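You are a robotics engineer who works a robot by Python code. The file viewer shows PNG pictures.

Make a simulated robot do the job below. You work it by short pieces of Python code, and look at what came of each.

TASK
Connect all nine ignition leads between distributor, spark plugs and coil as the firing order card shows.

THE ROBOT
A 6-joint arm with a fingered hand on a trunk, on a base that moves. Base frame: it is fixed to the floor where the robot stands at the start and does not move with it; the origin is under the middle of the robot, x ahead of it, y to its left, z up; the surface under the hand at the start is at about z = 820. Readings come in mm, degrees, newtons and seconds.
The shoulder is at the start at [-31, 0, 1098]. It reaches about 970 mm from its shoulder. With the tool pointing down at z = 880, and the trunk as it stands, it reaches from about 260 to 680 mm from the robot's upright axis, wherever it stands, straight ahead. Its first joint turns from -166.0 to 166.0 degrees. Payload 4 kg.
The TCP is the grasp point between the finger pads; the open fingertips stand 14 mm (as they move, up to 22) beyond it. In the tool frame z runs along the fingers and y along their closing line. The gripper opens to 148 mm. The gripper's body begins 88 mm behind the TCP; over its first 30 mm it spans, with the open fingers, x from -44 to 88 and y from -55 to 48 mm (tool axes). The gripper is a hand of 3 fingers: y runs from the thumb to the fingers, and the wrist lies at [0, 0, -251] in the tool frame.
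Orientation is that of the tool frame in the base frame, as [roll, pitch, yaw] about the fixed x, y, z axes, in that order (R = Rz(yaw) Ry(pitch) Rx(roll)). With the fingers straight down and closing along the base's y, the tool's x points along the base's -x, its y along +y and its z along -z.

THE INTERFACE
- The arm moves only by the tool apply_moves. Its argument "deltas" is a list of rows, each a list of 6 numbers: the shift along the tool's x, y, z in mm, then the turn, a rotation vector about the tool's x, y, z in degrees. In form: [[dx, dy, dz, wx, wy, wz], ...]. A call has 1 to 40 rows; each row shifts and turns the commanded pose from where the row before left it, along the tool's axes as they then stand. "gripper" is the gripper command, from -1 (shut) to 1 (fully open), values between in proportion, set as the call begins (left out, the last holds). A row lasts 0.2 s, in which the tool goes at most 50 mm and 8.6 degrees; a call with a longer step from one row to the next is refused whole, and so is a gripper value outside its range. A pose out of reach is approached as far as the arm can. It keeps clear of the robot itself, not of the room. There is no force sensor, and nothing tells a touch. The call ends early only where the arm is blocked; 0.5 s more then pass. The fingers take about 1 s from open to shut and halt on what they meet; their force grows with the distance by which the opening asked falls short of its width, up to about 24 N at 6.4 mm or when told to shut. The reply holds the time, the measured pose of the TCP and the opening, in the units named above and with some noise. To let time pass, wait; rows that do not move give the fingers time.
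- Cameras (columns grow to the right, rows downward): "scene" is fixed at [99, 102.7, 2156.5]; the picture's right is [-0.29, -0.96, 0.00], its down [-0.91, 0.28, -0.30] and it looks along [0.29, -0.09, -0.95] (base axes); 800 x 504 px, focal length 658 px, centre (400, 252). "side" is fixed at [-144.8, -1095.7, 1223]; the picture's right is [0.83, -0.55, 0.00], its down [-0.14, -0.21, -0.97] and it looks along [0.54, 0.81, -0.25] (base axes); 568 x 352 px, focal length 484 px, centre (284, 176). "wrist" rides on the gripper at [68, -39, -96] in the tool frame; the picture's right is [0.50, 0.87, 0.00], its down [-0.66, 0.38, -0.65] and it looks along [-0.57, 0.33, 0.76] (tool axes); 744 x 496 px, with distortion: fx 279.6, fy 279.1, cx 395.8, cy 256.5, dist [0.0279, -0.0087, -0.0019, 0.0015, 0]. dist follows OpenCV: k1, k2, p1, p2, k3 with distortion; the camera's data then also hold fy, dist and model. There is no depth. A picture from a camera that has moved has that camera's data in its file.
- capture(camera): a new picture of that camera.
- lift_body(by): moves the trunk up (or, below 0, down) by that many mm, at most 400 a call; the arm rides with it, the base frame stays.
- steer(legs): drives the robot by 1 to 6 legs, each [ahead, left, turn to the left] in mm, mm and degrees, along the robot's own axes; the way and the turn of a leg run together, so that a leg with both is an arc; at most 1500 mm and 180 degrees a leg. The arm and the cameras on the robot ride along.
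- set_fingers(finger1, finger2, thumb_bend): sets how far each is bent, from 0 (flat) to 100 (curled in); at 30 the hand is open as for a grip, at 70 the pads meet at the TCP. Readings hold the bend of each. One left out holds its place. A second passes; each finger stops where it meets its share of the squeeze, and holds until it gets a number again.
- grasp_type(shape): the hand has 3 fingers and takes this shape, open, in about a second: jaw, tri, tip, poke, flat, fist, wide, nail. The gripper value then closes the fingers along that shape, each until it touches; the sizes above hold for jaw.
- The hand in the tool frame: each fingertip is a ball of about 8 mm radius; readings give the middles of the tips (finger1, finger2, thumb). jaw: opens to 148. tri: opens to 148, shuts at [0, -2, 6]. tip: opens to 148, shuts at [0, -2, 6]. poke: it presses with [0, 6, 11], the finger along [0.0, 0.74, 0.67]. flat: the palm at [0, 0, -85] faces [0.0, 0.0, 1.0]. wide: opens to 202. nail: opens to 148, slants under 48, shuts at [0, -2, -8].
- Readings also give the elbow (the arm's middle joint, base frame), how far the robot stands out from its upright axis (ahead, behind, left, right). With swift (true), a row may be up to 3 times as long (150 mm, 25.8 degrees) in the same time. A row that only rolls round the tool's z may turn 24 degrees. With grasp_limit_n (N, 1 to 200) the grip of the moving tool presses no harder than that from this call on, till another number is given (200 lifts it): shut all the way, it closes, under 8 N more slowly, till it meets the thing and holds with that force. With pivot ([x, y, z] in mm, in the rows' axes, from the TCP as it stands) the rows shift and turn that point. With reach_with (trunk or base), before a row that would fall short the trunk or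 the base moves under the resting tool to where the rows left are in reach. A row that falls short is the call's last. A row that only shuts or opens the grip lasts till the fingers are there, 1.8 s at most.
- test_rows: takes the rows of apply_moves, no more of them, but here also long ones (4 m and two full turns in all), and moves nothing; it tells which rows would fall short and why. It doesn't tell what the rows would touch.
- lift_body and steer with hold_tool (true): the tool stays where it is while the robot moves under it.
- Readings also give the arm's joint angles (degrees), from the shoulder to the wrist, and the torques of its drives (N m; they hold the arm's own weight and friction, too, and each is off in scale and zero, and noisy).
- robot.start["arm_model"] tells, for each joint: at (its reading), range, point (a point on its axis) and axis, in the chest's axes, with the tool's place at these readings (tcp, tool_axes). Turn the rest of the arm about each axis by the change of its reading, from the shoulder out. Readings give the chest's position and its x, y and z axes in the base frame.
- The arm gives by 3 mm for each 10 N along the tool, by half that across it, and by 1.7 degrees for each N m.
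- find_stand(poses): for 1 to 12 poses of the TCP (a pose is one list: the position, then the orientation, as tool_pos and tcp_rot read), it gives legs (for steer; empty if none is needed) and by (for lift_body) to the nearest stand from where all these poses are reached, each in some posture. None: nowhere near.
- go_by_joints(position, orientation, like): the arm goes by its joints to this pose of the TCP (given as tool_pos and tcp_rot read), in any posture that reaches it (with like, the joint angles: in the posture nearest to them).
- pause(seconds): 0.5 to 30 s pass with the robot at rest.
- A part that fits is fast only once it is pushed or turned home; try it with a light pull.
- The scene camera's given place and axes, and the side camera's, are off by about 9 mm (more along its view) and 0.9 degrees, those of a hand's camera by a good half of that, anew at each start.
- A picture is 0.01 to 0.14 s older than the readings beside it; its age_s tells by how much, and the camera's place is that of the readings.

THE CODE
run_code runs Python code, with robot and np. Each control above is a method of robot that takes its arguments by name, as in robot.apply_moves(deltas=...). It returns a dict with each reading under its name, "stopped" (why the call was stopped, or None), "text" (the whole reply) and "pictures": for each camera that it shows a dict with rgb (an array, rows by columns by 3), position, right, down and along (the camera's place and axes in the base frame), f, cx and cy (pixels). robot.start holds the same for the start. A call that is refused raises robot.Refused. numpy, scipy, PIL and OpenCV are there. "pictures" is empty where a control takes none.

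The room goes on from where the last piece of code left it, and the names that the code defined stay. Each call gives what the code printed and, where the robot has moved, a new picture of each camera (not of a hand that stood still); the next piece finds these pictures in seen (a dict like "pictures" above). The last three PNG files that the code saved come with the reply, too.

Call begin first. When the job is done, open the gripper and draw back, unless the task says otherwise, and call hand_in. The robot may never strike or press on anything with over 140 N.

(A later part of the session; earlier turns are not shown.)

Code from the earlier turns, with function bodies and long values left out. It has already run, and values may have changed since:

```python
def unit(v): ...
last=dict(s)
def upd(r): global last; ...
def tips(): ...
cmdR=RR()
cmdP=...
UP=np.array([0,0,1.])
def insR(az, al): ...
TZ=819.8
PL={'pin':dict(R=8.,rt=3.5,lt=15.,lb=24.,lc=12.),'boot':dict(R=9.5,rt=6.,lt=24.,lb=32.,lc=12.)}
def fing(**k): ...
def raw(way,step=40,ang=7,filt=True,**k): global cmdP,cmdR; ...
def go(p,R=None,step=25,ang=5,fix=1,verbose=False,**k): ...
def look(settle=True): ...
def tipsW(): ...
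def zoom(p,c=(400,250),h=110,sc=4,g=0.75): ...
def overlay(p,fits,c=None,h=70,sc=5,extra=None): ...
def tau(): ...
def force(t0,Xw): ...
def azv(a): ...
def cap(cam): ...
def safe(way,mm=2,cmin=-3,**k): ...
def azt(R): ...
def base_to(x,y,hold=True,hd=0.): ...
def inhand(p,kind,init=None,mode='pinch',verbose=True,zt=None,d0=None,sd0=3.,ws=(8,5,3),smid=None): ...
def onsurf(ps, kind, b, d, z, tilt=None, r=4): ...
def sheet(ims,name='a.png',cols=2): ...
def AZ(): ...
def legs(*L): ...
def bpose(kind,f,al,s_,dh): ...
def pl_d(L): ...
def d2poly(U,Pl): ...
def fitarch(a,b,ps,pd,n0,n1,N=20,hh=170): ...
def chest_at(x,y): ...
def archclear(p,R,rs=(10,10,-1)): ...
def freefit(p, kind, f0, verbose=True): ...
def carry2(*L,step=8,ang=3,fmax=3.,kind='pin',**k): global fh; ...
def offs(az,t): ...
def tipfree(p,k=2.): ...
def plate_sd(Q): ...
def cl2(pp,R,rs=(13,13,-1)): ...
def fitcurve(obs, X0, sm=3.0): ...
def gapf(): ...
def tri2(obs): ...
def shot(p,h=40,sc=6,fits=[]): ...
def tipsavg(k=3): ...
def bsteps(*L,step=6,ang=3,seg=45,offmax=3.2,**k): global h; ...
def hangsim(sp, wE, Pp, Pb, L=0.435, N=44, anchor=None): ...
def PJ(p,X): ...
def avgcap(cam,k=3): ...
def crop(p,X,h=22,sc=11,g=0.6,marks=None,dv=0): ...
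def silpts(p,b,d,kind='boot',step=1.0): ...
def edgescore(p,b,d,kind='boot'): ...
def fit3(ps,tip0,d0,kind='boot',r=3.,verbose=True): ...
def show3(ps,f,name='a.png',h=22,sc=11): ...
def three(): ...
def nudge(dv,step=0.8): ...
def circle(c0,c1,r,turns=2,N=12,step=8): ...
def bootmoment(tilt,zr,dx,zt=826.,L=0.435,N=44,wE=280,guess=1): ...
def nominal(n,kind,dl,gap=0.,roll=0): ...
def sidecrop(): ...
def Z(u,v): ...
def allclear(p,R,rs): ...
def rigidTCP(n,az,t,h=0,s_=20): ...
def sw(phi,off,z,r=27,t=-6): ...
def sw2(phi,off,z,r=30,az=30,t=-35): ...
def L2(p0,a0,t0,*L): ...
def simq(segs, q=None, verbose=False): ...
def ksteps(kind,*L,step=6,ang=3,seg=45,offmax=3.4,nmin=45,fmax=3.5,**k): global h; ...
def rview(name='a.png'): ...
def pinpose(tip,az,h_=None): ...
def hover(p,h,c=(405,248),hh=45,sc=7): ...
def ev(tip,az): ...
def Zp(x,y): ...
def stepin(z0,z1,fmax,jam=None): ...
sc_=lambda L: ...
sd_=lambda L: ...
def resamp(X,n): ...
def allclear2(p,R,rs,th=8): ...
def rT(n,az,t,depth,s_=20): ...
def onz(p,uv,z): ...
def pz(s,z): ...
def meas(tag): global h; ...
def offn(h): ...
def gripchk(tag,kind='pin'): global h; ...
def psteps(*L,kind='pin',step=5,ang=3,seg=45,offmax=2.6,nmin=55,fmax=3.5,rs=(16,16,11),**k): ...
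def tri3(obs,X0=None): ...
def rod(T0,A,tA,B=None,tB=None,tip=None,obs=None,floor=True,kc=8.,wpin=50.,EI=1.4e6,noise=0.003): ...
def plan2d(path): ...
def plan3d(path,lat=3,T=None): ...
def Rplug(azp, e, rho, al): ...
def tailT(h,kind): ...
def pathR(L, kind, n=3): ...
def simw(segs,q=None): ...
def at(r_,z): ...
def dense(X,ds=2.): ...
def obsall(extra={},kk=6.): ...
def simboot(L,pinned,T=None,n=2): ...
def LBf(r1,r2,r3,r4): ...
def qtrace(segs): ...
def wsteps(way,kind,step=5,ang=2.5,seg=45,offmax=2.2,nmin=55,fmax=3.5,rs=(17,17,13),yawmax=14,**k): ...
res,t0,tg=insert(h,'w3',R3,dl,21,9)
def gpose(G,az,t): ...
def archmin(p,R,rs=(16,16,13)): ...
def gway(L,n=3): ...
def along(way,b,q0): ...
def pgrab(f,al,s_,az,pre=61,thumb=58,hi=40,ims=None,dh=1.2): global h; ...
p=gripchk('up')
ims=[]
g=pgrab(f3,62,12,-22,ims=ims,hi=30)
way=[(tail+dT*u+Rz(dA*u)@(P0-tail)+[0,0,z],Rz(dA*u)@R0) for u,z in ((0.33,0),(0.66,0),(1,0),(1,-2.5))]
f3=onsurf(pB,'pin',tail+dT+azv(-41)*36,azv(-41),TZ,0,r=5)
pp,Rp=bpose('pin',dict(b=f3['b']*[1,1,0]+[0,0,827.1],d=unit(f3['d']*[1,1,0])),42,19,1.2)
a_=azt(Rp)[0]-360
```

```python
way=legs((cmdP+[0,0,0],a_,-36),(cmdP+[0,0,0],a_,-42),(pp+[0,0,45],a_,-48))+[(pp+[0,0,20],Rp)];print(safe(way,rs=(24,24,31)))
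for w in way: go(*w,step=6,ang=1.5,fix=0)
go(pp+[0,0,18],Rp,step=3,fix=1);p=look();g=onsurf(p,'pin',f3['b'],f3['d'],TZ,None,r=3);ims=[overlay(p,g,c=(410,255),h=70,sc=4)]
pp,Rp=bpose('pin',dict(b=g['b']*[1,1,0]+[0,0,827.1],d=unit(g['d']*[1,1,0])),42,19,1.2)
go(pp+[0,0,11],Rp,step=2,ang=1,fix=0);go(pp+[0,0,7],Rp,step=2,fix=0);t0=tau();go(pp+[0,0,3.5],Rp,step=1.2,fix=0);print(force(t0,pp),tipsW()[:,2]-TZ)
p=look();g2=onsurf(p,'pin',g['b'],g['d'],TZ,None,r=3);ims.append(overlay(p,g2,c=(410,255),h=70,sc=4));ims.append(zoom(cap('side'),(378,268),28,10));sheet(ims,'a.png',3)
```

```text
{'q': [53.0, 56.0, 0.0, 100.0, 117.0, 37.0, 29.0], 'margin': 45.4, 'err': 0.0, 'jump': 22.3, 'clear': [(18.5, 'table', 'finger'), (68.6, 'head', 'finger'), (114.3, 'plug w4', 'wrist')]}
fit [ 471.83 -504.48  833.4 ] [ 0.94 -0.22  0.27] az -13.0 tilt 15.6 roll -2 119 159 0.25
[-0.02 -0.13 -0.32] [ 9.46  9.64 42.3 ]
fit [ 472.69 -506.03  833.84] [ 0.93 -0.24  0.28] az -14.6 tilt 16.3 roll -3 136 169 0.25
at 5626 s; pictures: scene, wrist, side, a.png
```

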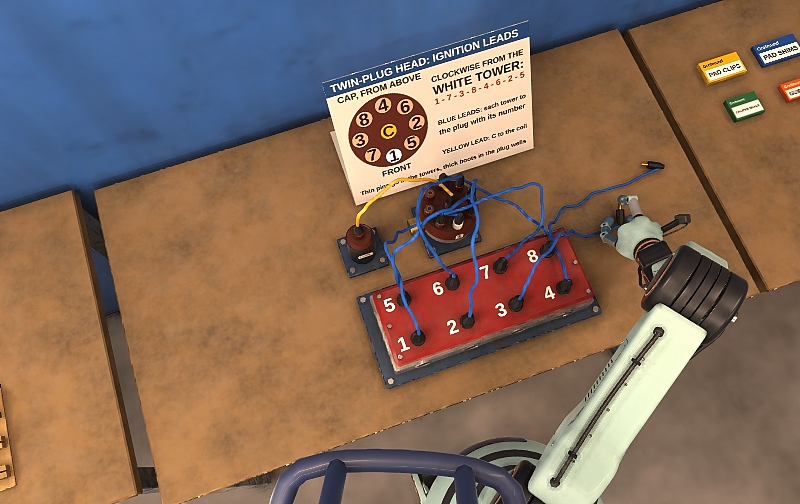

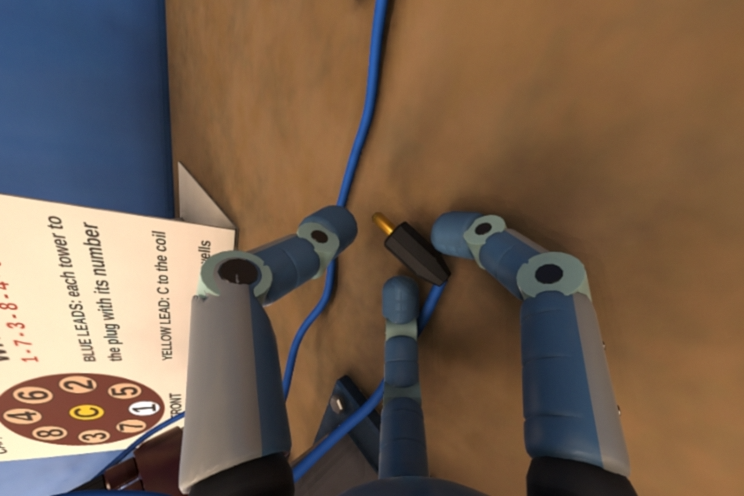

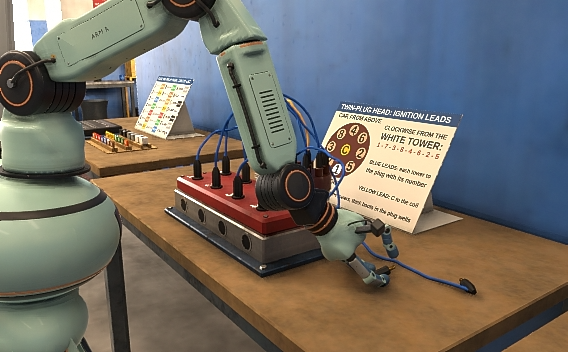

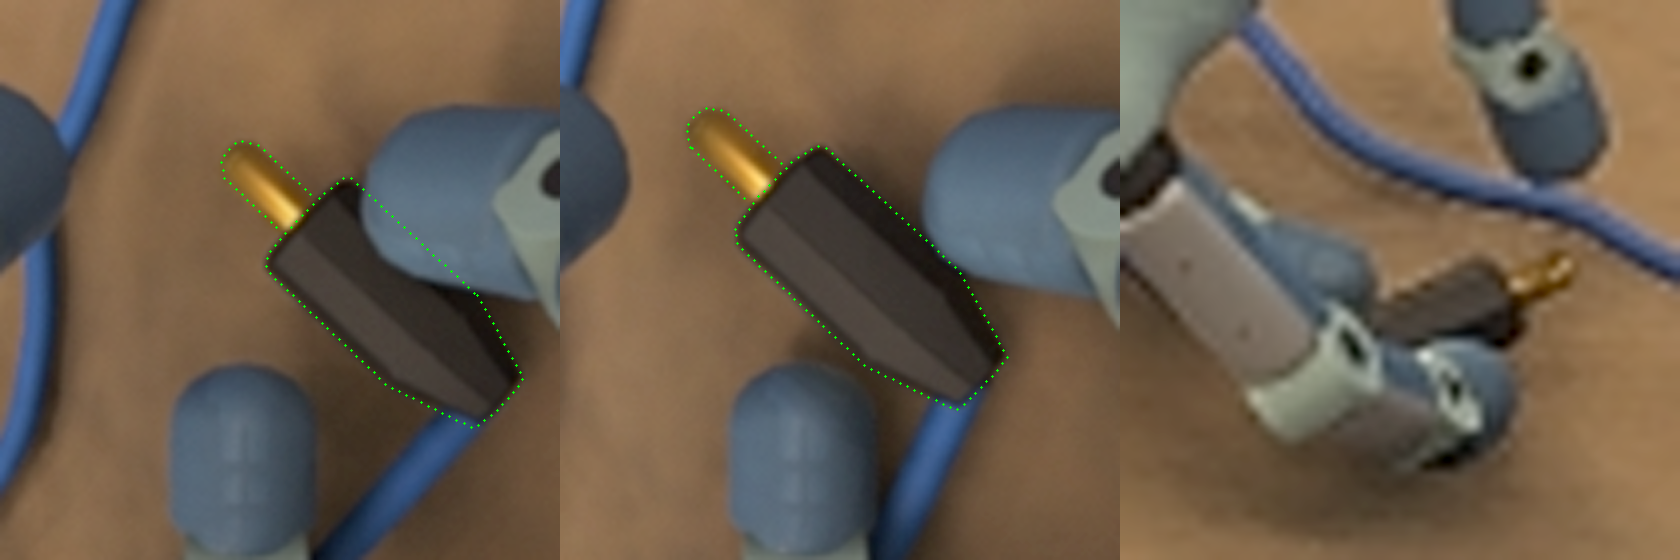

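```python
Gp=g2['b']-g2['d']*18.5;a2=np.degrees(np.arctan2(g2['d'][1],g2['d'][0]));R2=insR(a2,-48);p2_=Gp-R2@np.array([0,9.0,8.3]);print(p2_-cmdP,Gp[2]-TZ)
p2_[2]=max(p2_[2],cmdP[2]-0.8);t0=tau();raw([(p2_,R2)],1,0.5,filt=False);print(force(t0,Gp))
fing(finger1=70,finger2=70);h=dict(b=cmdR.T@(g2['b']-cmdP),F=cmdR.T@g2['F']);p=gripchk('closed')
go(cmdP+[0,0,6],None,step=1.5,fix=0);p=gripchk('up');print(last['fingertips']);sheet([hover(p,h,c=(405,250),hh=55,sc=6)],'a.png',1)
```

```text
[ 0.47 -1.36 -2.03] 8.850699685857762
[0.09 0.01 0.93]
bend [63.0, 64.0, 57.0] tips [[15.1, 7.4, 11.1], [-13.9, 6.5, 10.2], [-0.3, -31.5, 6.3]]
closed [ 455. -502.  842.] az -15 t -48 al 55.7 yaw -16.6 s 19.9 offn 0.3 n 113 gap 29.0 th -31.5
up [ 456. -502.  848.] az -15 t -48 al 57.9 yaw -16.0 s 19.3 offn 0.8 n 108 gap 28.9 th -31.5
[[15.0, 7.0, 10.9], [-13.9, 6.5, 10.2], [-0.3, -31.5, 6.3]]
at 5629 s; pictures: scene, wrist, side, a.png
```

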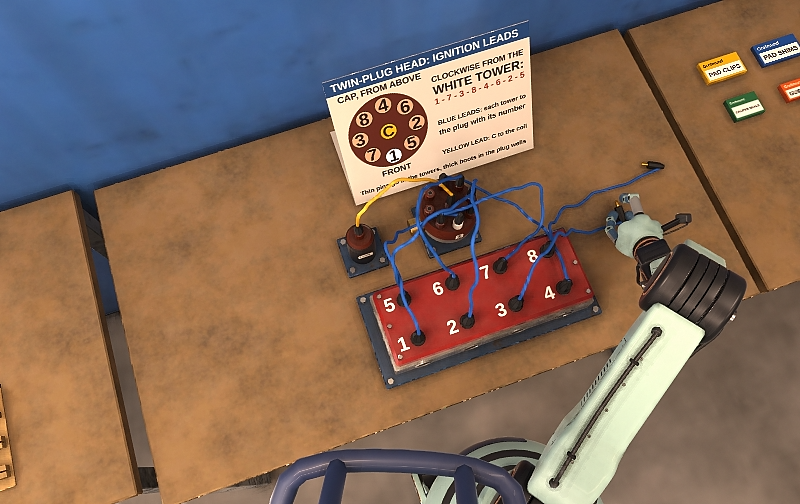

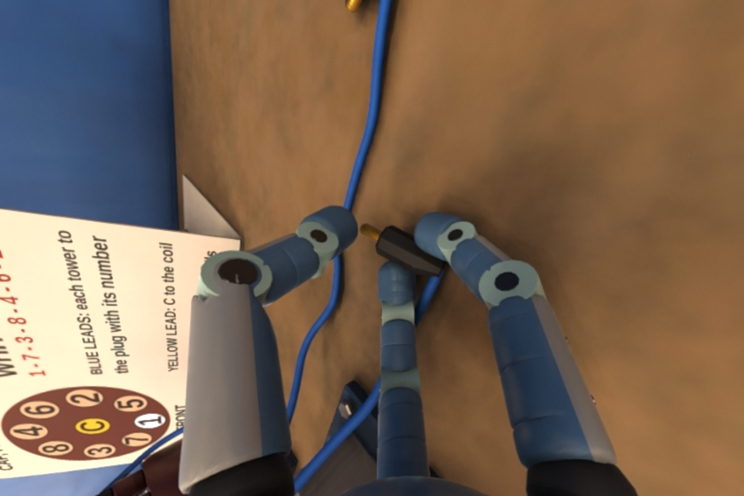

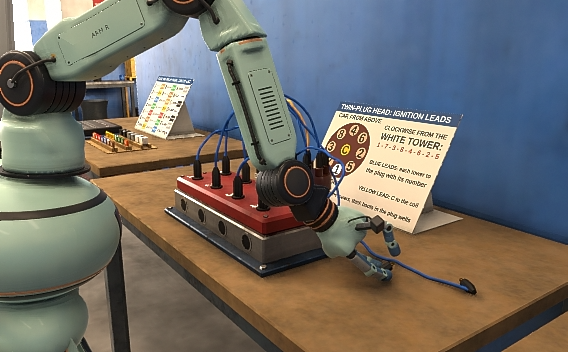

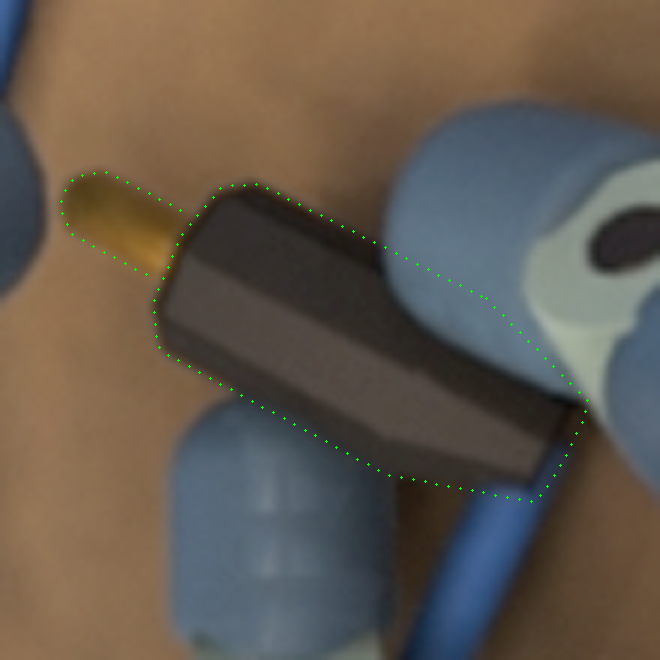

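```python
go(cmdP-[0,0,5.3],None,step=1.5,fix=0);gb=cmdP+cmdR@h['b'];gd=cmdR@h['d']
fing(finger1=62,finger2=62);upd(robot.pause(seconds=0.5));p=look();g2=onsurf(p,'pin',gb,gd,TZ,None,r=3);ims=[overlay(p,g2,c=(410,255),h=70,sc=4)];print(last['fingertips'],tipsW()[:,2]-TZ)
Gp=g2['b']-g2['d']*19;a2=np.degrees(np.arctan2(g2['d'][1],g2['d'][0]))+5;R2=insR(a2,-48);p2_=Gp-R2@np.array([0,9.0,8.3]);p2_[2]=cmdP[2];print(p2_-cmdP,a2)
raw([(p2_,R2)],1,1,filt=False);p=look();g2=onsurf(p,'pin',g2['b'],g2['d'],TZ,None,r=3);ims.append(overlay(p,g2,c=(410,255),h=70,sc=4));print(cmdR.T@(g2['b']-g2['d']*19-cmdP));sheet(ims,'a.png',2)
```

```text
bend [64.0, 62.0, 57.0] tips [[13.4, 6.1, 10.7], [-17.9, 7.6, 9.7], [-0.3, -31.5, 6.3]]
fit [ 478.25 -500.59  833.8 ] [ 0.96 -0.03  0.28] az -2.0 tilt 16.1 roll -3 131 160 0.19
[[20.0, 8.6, 10.0], [-17.8, 8.4, 8.9], [-0.3, -31.5, 6.3]] [ 9.54 10.4  41.8 ]
[4.22 1.59 0.  ] 2.967097988327273
fit [ 479.2  -497.91  833.57] [ 0.96 -0.03  0.27] az -1.7 tilt 15.8 roll -1 135 166 0.18
[-2.51  9.62 10.27]
at 5637 s; pictures: scene, wrist, side, a.png
```

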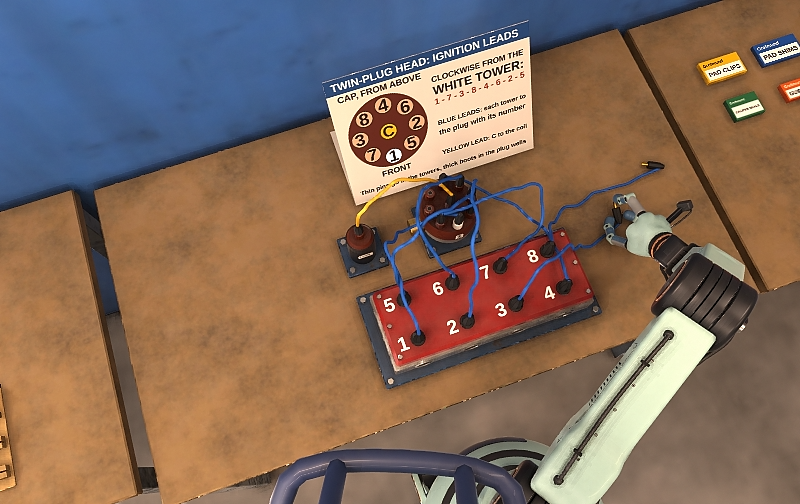

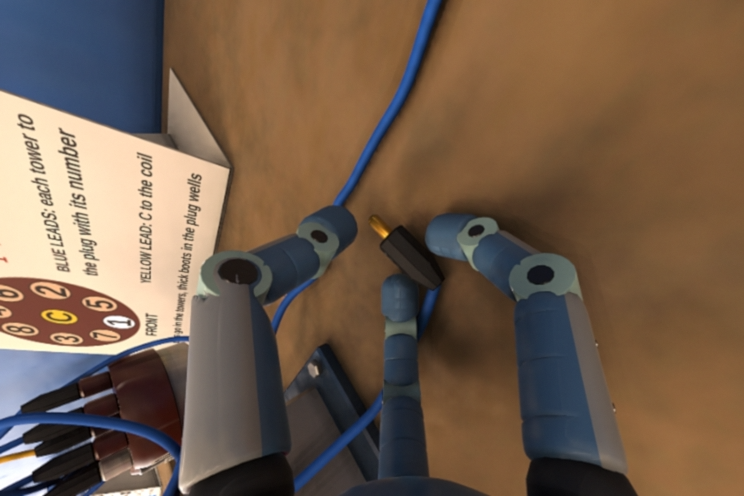

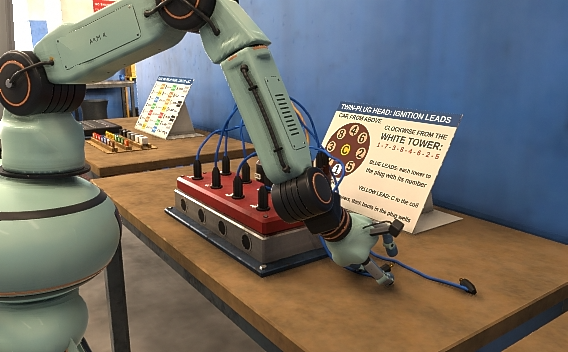

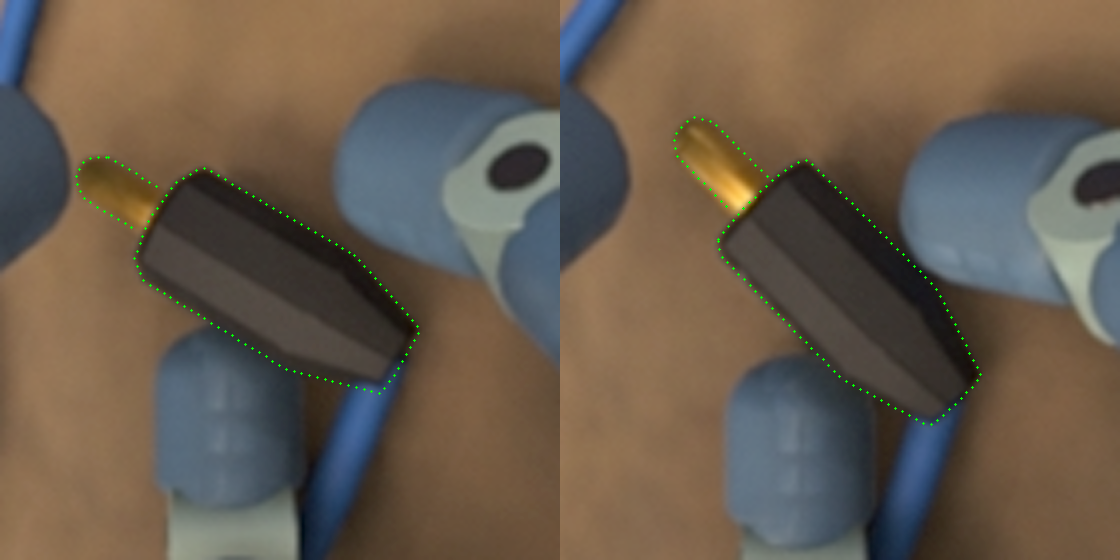

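```python
t0=tau();raw([(cmdP-unit(g2['d']*[1,1,0])*2.2-[0,0,0.7],None)],1,1,filt=False);print(force(t0,Gp))
fing(finger1=70,finger2=70);h=dict(b=cmdR.T@(g2['b']-cmdP),F=cmdR.T@g2['F']);p=gripchk('closed')
go(cmdP+[0,0,8],None,step=1.5,fix=0);p=gripchk('up');print(last['fingertips']);sheet([hover(p,h,c=(405,250),hh=55,sc=6)],'a.png',1)
```

```text
[-0.41 -0.27  0.72]
bend [63.0, 66.0, 57.0] tips [[14.6, 7.2, 10.7], [-12.5, 5.1, 8.6], [-0.3, -31.5, 6.3]]
closed [ 458. -500.  842.] az 3 t -48 al 58.7 yaw -6.2 s 23.6 offn 1.4 n 121 gap 27.3 th -31.5
up [ 458. -499.  849.] az 3 t -48 al 58.6 yaw -5.9 s 23.5 offn 1.7 n 117 gap 27.3 th -31.5
[[14.6, 7.2, 10.7], [-12.5, 5.1, 8.6], [-0.3, -31.5, 6.3]]
at 5641 s; pictures: scene, wrist, side, a.png
```

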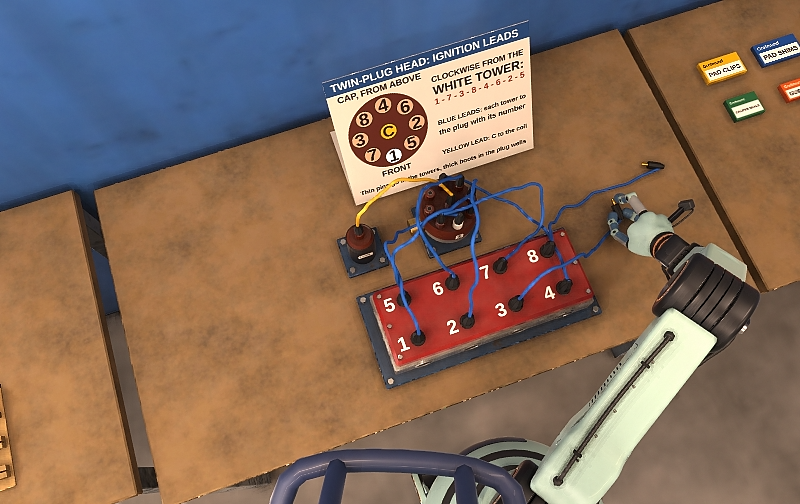

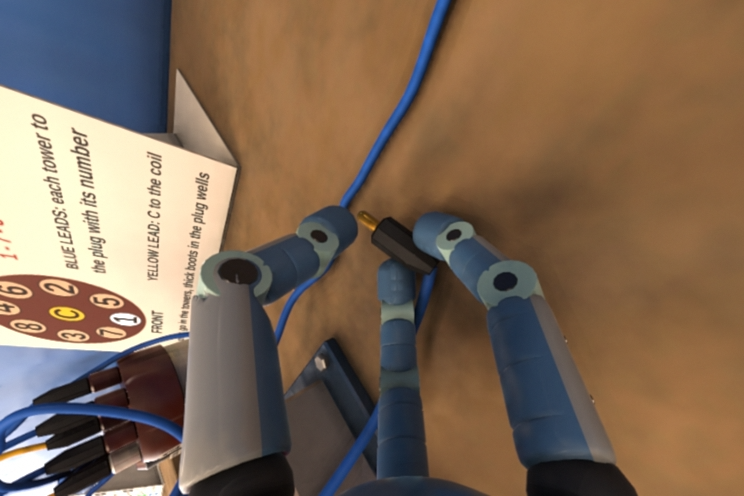

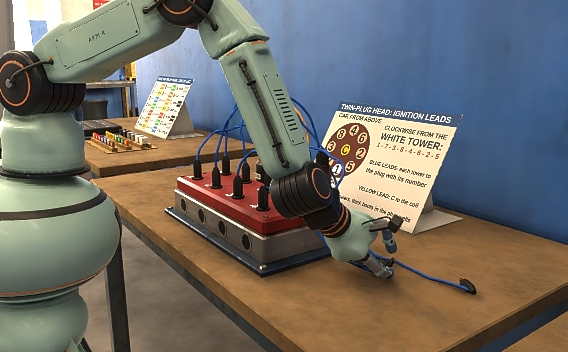

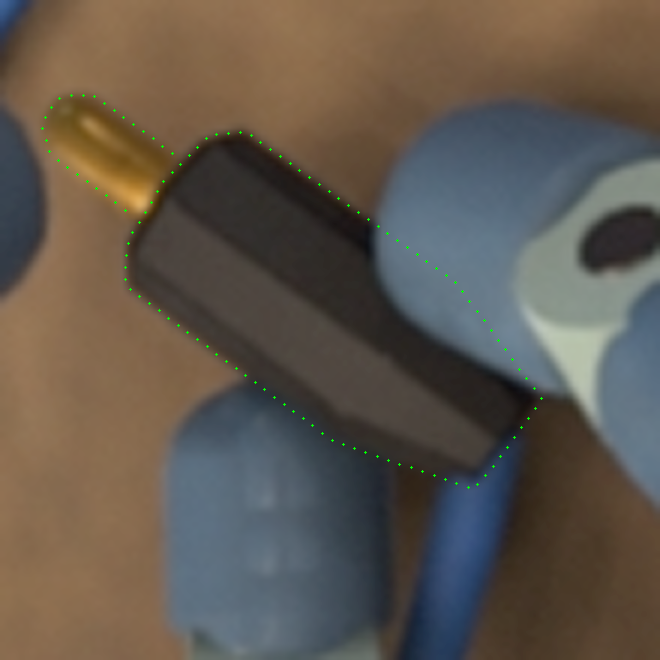

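```python
go(cmdP-[0,0,7.3],None,step=1.5,fix=0);gb=cmdP+cmdR@h['b'];gd=cmdR@h['d']
fing(finger1=62.5,finger2=62.5);upd(robot.pause(seconds=0.5));raw([(cmdP+[0,0,1.2],None)],1,1,filt=False);upd(robot.pause(seconds=0.5));p=look();g2=onsurf(p,'pin',gb,gd,TZ,None,r=3);print(last['fingertips'],tipsW()[:,2]-TZ)
Gp=g2['b']-g2['d']*15;a2=np.degrees(np.arctan2(g2['d'][1],g2['d'][0]))+5;R2=insR(a2,-48);p2_=Gp-R2@np.array([-1.5,7.0,10.0]);p2_[2]=cmdP[2]-1.2;print(p2_-cmdP,a2)
raw([(p2_,R2)],1,1,filt=False);p=look();g2=onsurf(p,'pin',g2['b'],g2['d'],TZ,None,r=3);ims=[overlay(p,g2,c=(410,255),h=70,sc=4)];print(cmdR.T@(g2['b']-g2['d']*15-cmdP),tipsW()[:,2]-TZ)
fing(finger1=70,finger2=70);h=dict(b=cmdR.T@(g2['b']-cmdP),F=cmdR.T@g2['F']);p=gripchk('closed')
go(cmdP+[0,0,8],None,step=1.5,fix=0);p=gripchk('up');print(last['fingertips']);ims.append(hover(p,h,c=(405,250),hh=55,sc=5));sheet(ims,'a.png',2)
```

```text
bend [64.0, 62.0, 57.0] tips [[12.8, 6.8, 10.1], [-17.9, 8.8, 8.3], [-0.3, -31.5, 6.3]]
fit [ 479.48 -498.8   833.46] [ 0.96 -0.1   0.27] az -6.2 tilt 15.9 roll -20 127 164 0.17
[[20.5, 11.2, 7.2], [-18.7, 11.4, 6.2], [-0.3, -31.5, 6.3]] [ 9.97 10.54 42.27]
[ 5.37  1.19 -1.2 ] -1.2460919508171875
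fit [ 479.87 -499.76  833.45] [ 0.95 -0.1   0.28] az -6.2 tilt 16.3 roll -21 125 169 0.22
[-0.53  7.15 10.72] [ 9.39 10.13 41.12]
bend [64.0, 64.0, 57.0] tips [[13.8, 6.0, 10.3], [-14.4, 6.6, 10.7], [-0.3, -31.5, 6.3]]
closed [ 462. -499.  842.] az -1 t -48 al 44.4 yaw -5.8 s 20.2 offn 2.9 n 93 gap 28.2 th -31.5
up [ 463. -498.  850.] az -1 t -48 al 51.6 yaw -5.3 s 20.7 offn 4.3 n 103 gap 28.3 th -31.5
[[13.9, 6.8, 10.2], [-14.4, 6.6, 10.7], [-0.3, -31.5, 6.3]]
at 5651 s; pictures: scene, wrist, side, a.png
```

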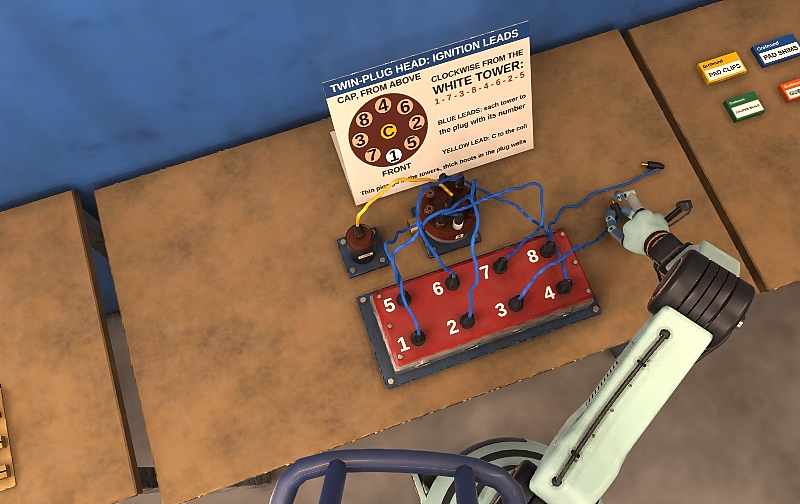

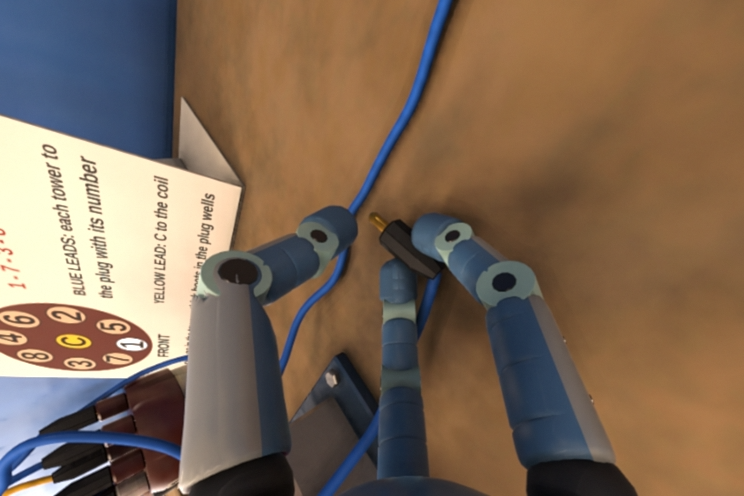

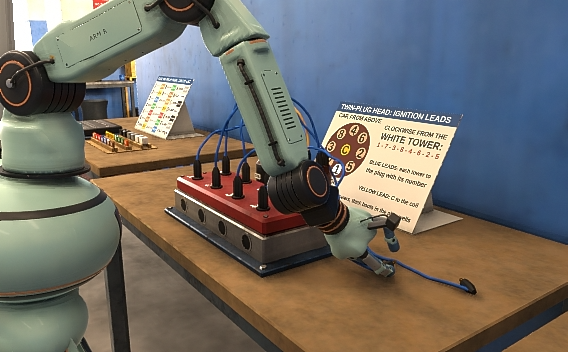

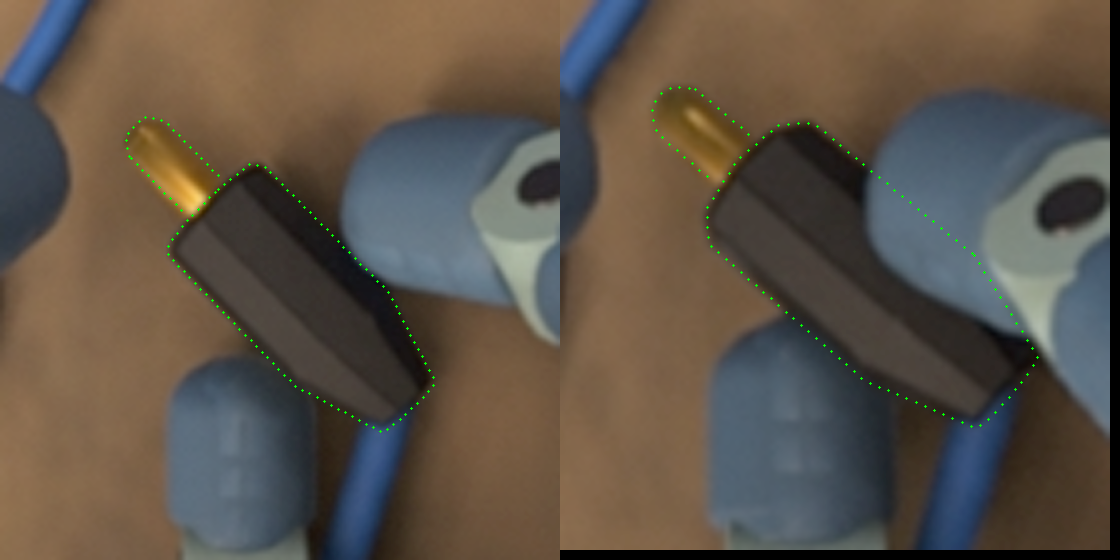

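```python
import time
from PIL import Image
p=look(False)
Image.fromarray(p['rgb']).resize((1488,992),Image.LANCZOS).save('a.png')
s=cap('scene');Image.fromarray(s['rgb']).resize((1600,1008),Image.LANCZOS).save('b.png')
s2=cap('side');Image.fromarray(s2['rgb']).resize((1136,704),Image.LANCZOS).save('c.png')
print(cmdP,azt(cmdR),last['bend'],tips())
gripchk('now')
print(PL)
```

```text
[ 463.12 -498.45  850.32] (np.float64(358.8040678435316), np.float64(-48.06490157633179)) [64.0, 64.0, 57.0] [[ 13.9   6.8  10.2]
 [-14.4   6.6  10.7]
 [ -0.3 -31.5   6.3]]
now [ 463. -498.  850.] az -1 t -48 al 51.4 yaw -4.9 s 20.5 offn 4.2 n 103 gap 28.3 th -31.5
{'pin': {'R': 8.1, 'rt': 3.3, 'lt': 14.3, 'lb': 24.0, 'lc': 12.0, 're': 4.5, 'ch': 1.3, 'cl': 2.0}, 'boot': {'R': 9.55, 'rt': 6.0, 'lt': 23.7, 'lb': 32.0, 'lc': 12.0, 're': 4.4, 'ch': 2.0, 'cl': 2.0}}
at 5651 s; pictures: a.png, b.png, c.png
```

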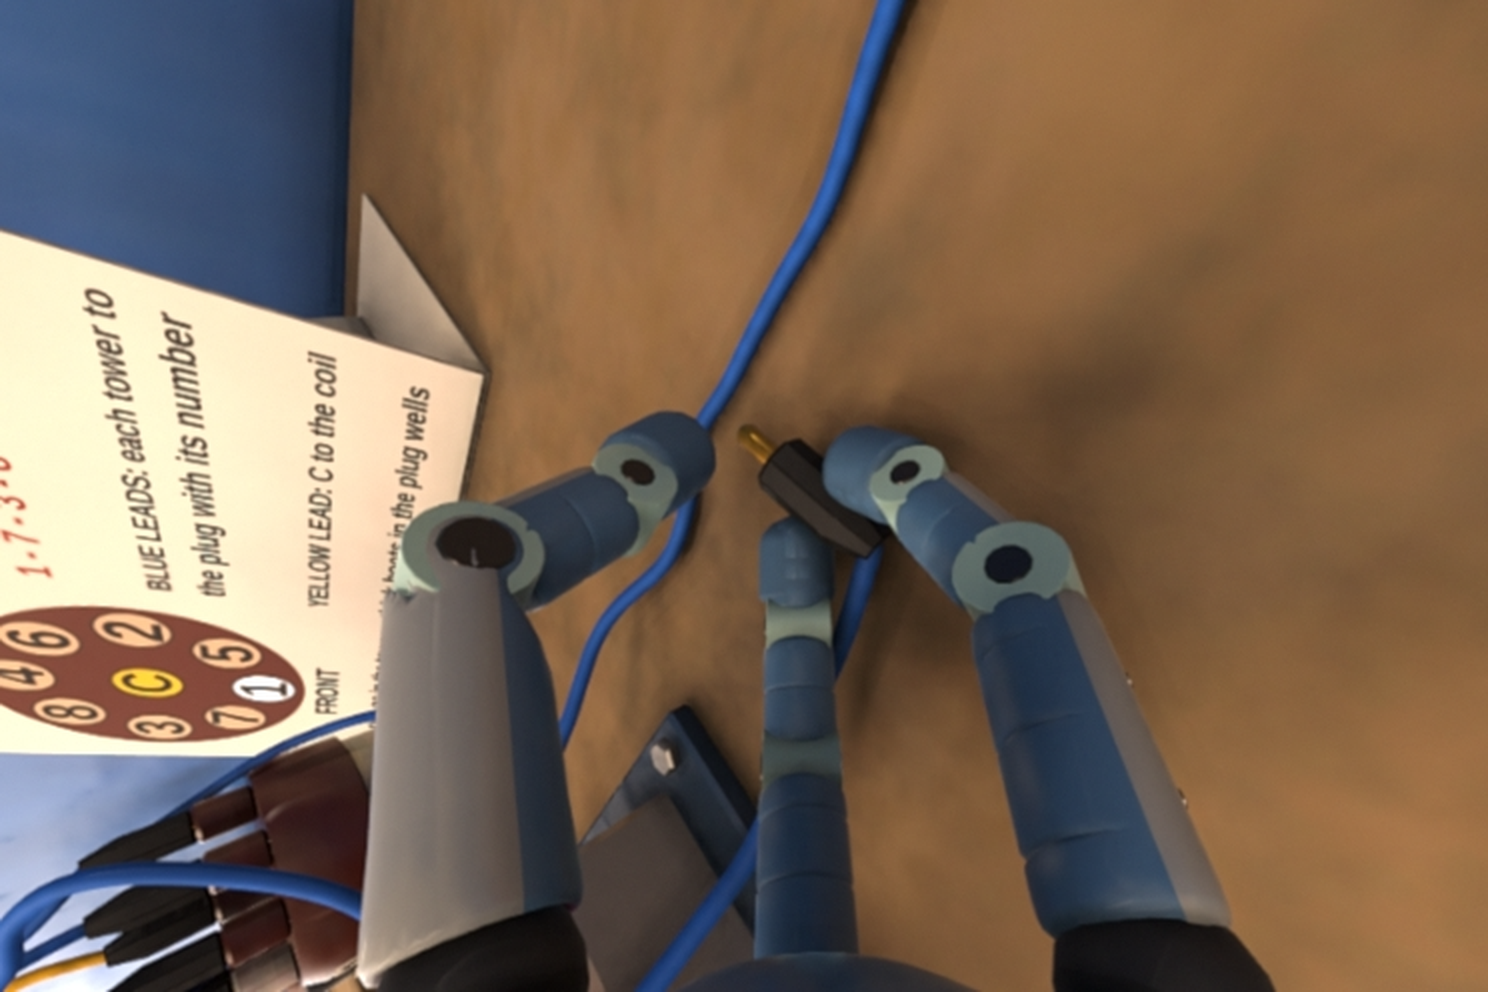

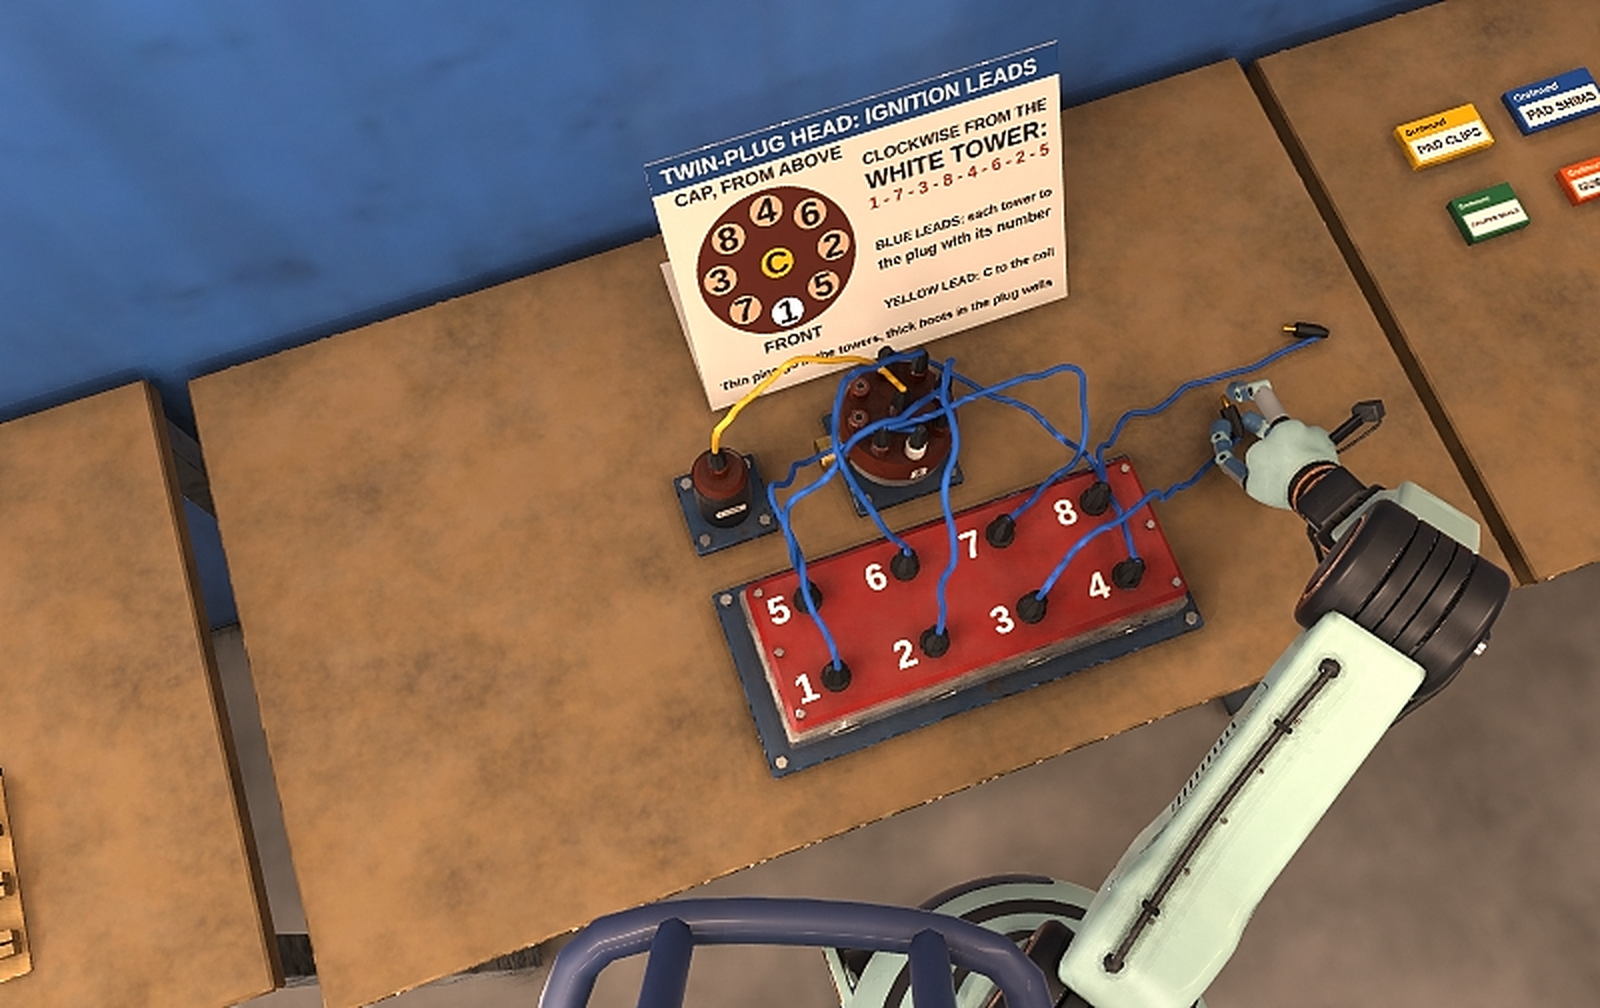

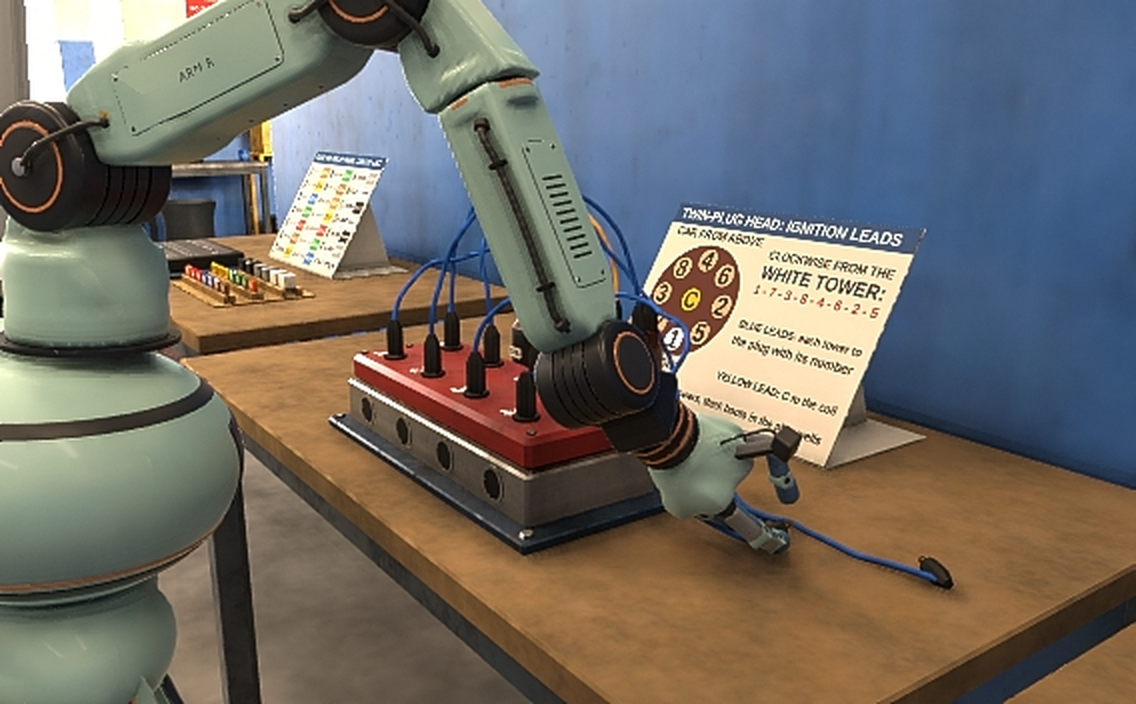

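```python
print(tipsW()-[0,0,TZ]);print(cmdP+cmdR@h['b']-[0,0,TZ],cmdR@h['d'])
```

```text
[[ 465.87 -512.49   18.74]
 [ 466.97 -484.2    18.37]
 [ 488.86 -498.57   49.74]]
[ 487.32 -496.77   17.31] [0.98 0.07 0.16]
at 5651 s; pictures: none, as the robot has not moved
```

```python
p0_=cmdP.copy();t0=tau();log=[]
for z in np.arange(1,8.1,1.):
    raw([(p0_-[0,0,z],None)],2,1,filt=False);F=force(t0,tipsW()[:2].mean(0));log.append('%.0f:%.1f'%(z,F[2]))
    if F[2]>1.5: break
print(' '.join(log),F);print(tipsW()-[0,0,TZ])
gripchk('down');print(cmdP+cmdR@h['b']-[0,0,TZ],cmdR@h['d'])
fing(finger1=62.5,finger2=62.5);print(tipsW()-[0,0,TZ],gapf())
p=look();h1=inhand(p,'pin',init=h,mode='two');print(offn(h1))
sheet([overlay(p,h1,c=(410,255),h=70,sc=6)],'a.png',1)
```

```text
1:-0.0 2:-1.0 3:-0.2 4:-0.7 5:-0.7 6:-0.4 7:0.9 8:3.3 [-0.78  0.02  3.3 ]
[[ 467.29 -513.61   11.6 ]
 [ 467.09 -486.11    9.97]
 [ 488.86 -498.57   41.74]]
down [ 463. -498.  842.] az -1 t -48 al 46.1 yaw -5.2 s 19.2 offn 0.7 n 98 gap 27.5 th -31.5
[ 486.34 -498.2    10.93] [0.99 0.07 0.07]
bend [63.0, 63.0, 57.0] tips [[16.4, 7.0, 10.2], [-15.1, 6.9, 11.0], [-0.3, -31.5, 6.3]]
[[ 465.69 -514.98   10.6 ]
 [ 467.01 -483.51    9.94]
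 [ 488.86 -498.57   41.74]] 31.51031577118833
in hand: tip [-3.76 -4.87 35.22] al 25.7 yaw -8.2 s 15.1 off [0.1 0.9 0.4] n 87 144 rms 0.28 tipd [18.4, 18.2, 36.6] | W [ 492.65 -495.37  822.4 ] [ 0.95  0.12 -0.28]
-1.1444399640084522
at 5657 s; pictures: scene, wrist, side, a.png
```

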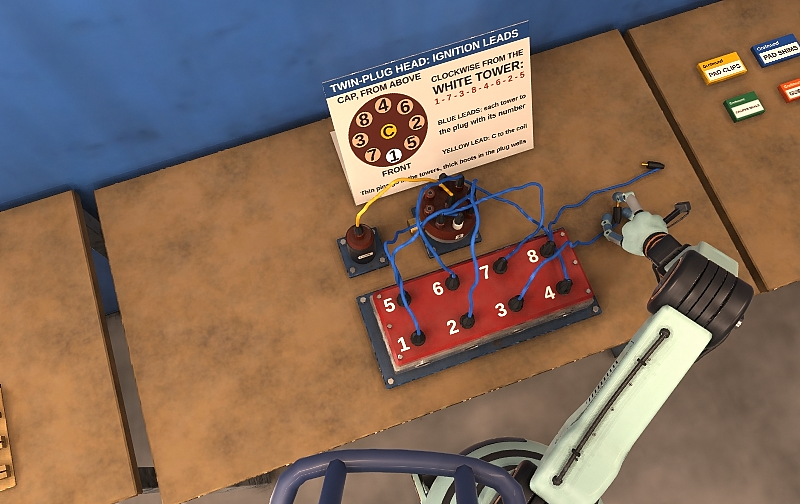

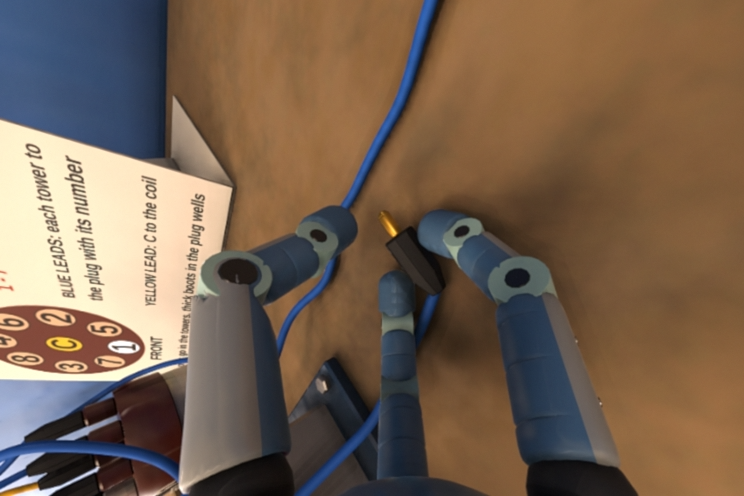

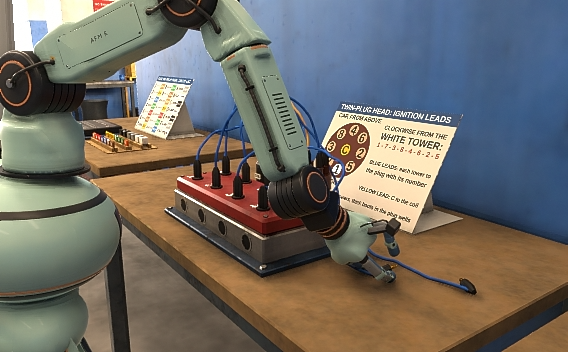

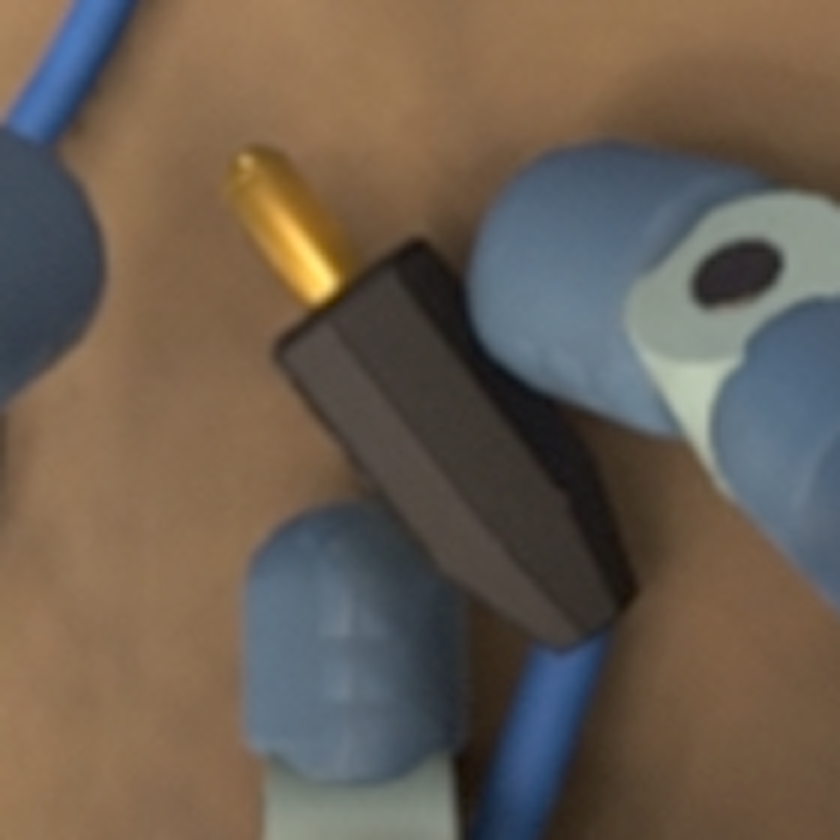

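```python
p=look()
g=onsurf(p,'pin',[481,-497,TZ+9],azv(3),TZ,None,r=3)
T=tipsW();m_=T[:2].mean(0);print('s',(g['b']-m_)@g['d'],'lat',(m_-g['b'])@np.cross(UP,g['d']), 'axis h',(g['b']-g['d']*((g['b']-m_)@g['d']))[2]-TZ,'tips',T[:2,2]-TZ)
sheet([overlay(p,g,c=(410,255),h=70,sc=6)],'a.png',1)
```

```text
fit [ 475.33 -499.73  833.48] [ 0.95 -0.12  0.27] az -7.1 tilt 15.8 roll -22 122 171 0.22
s 12.244836831404498 lat 0.5689432803667623 axis h 10.349832149718509 tips [10.48  9.21]
at 5658 s; pictures: scene, wrist, side, a.png
```

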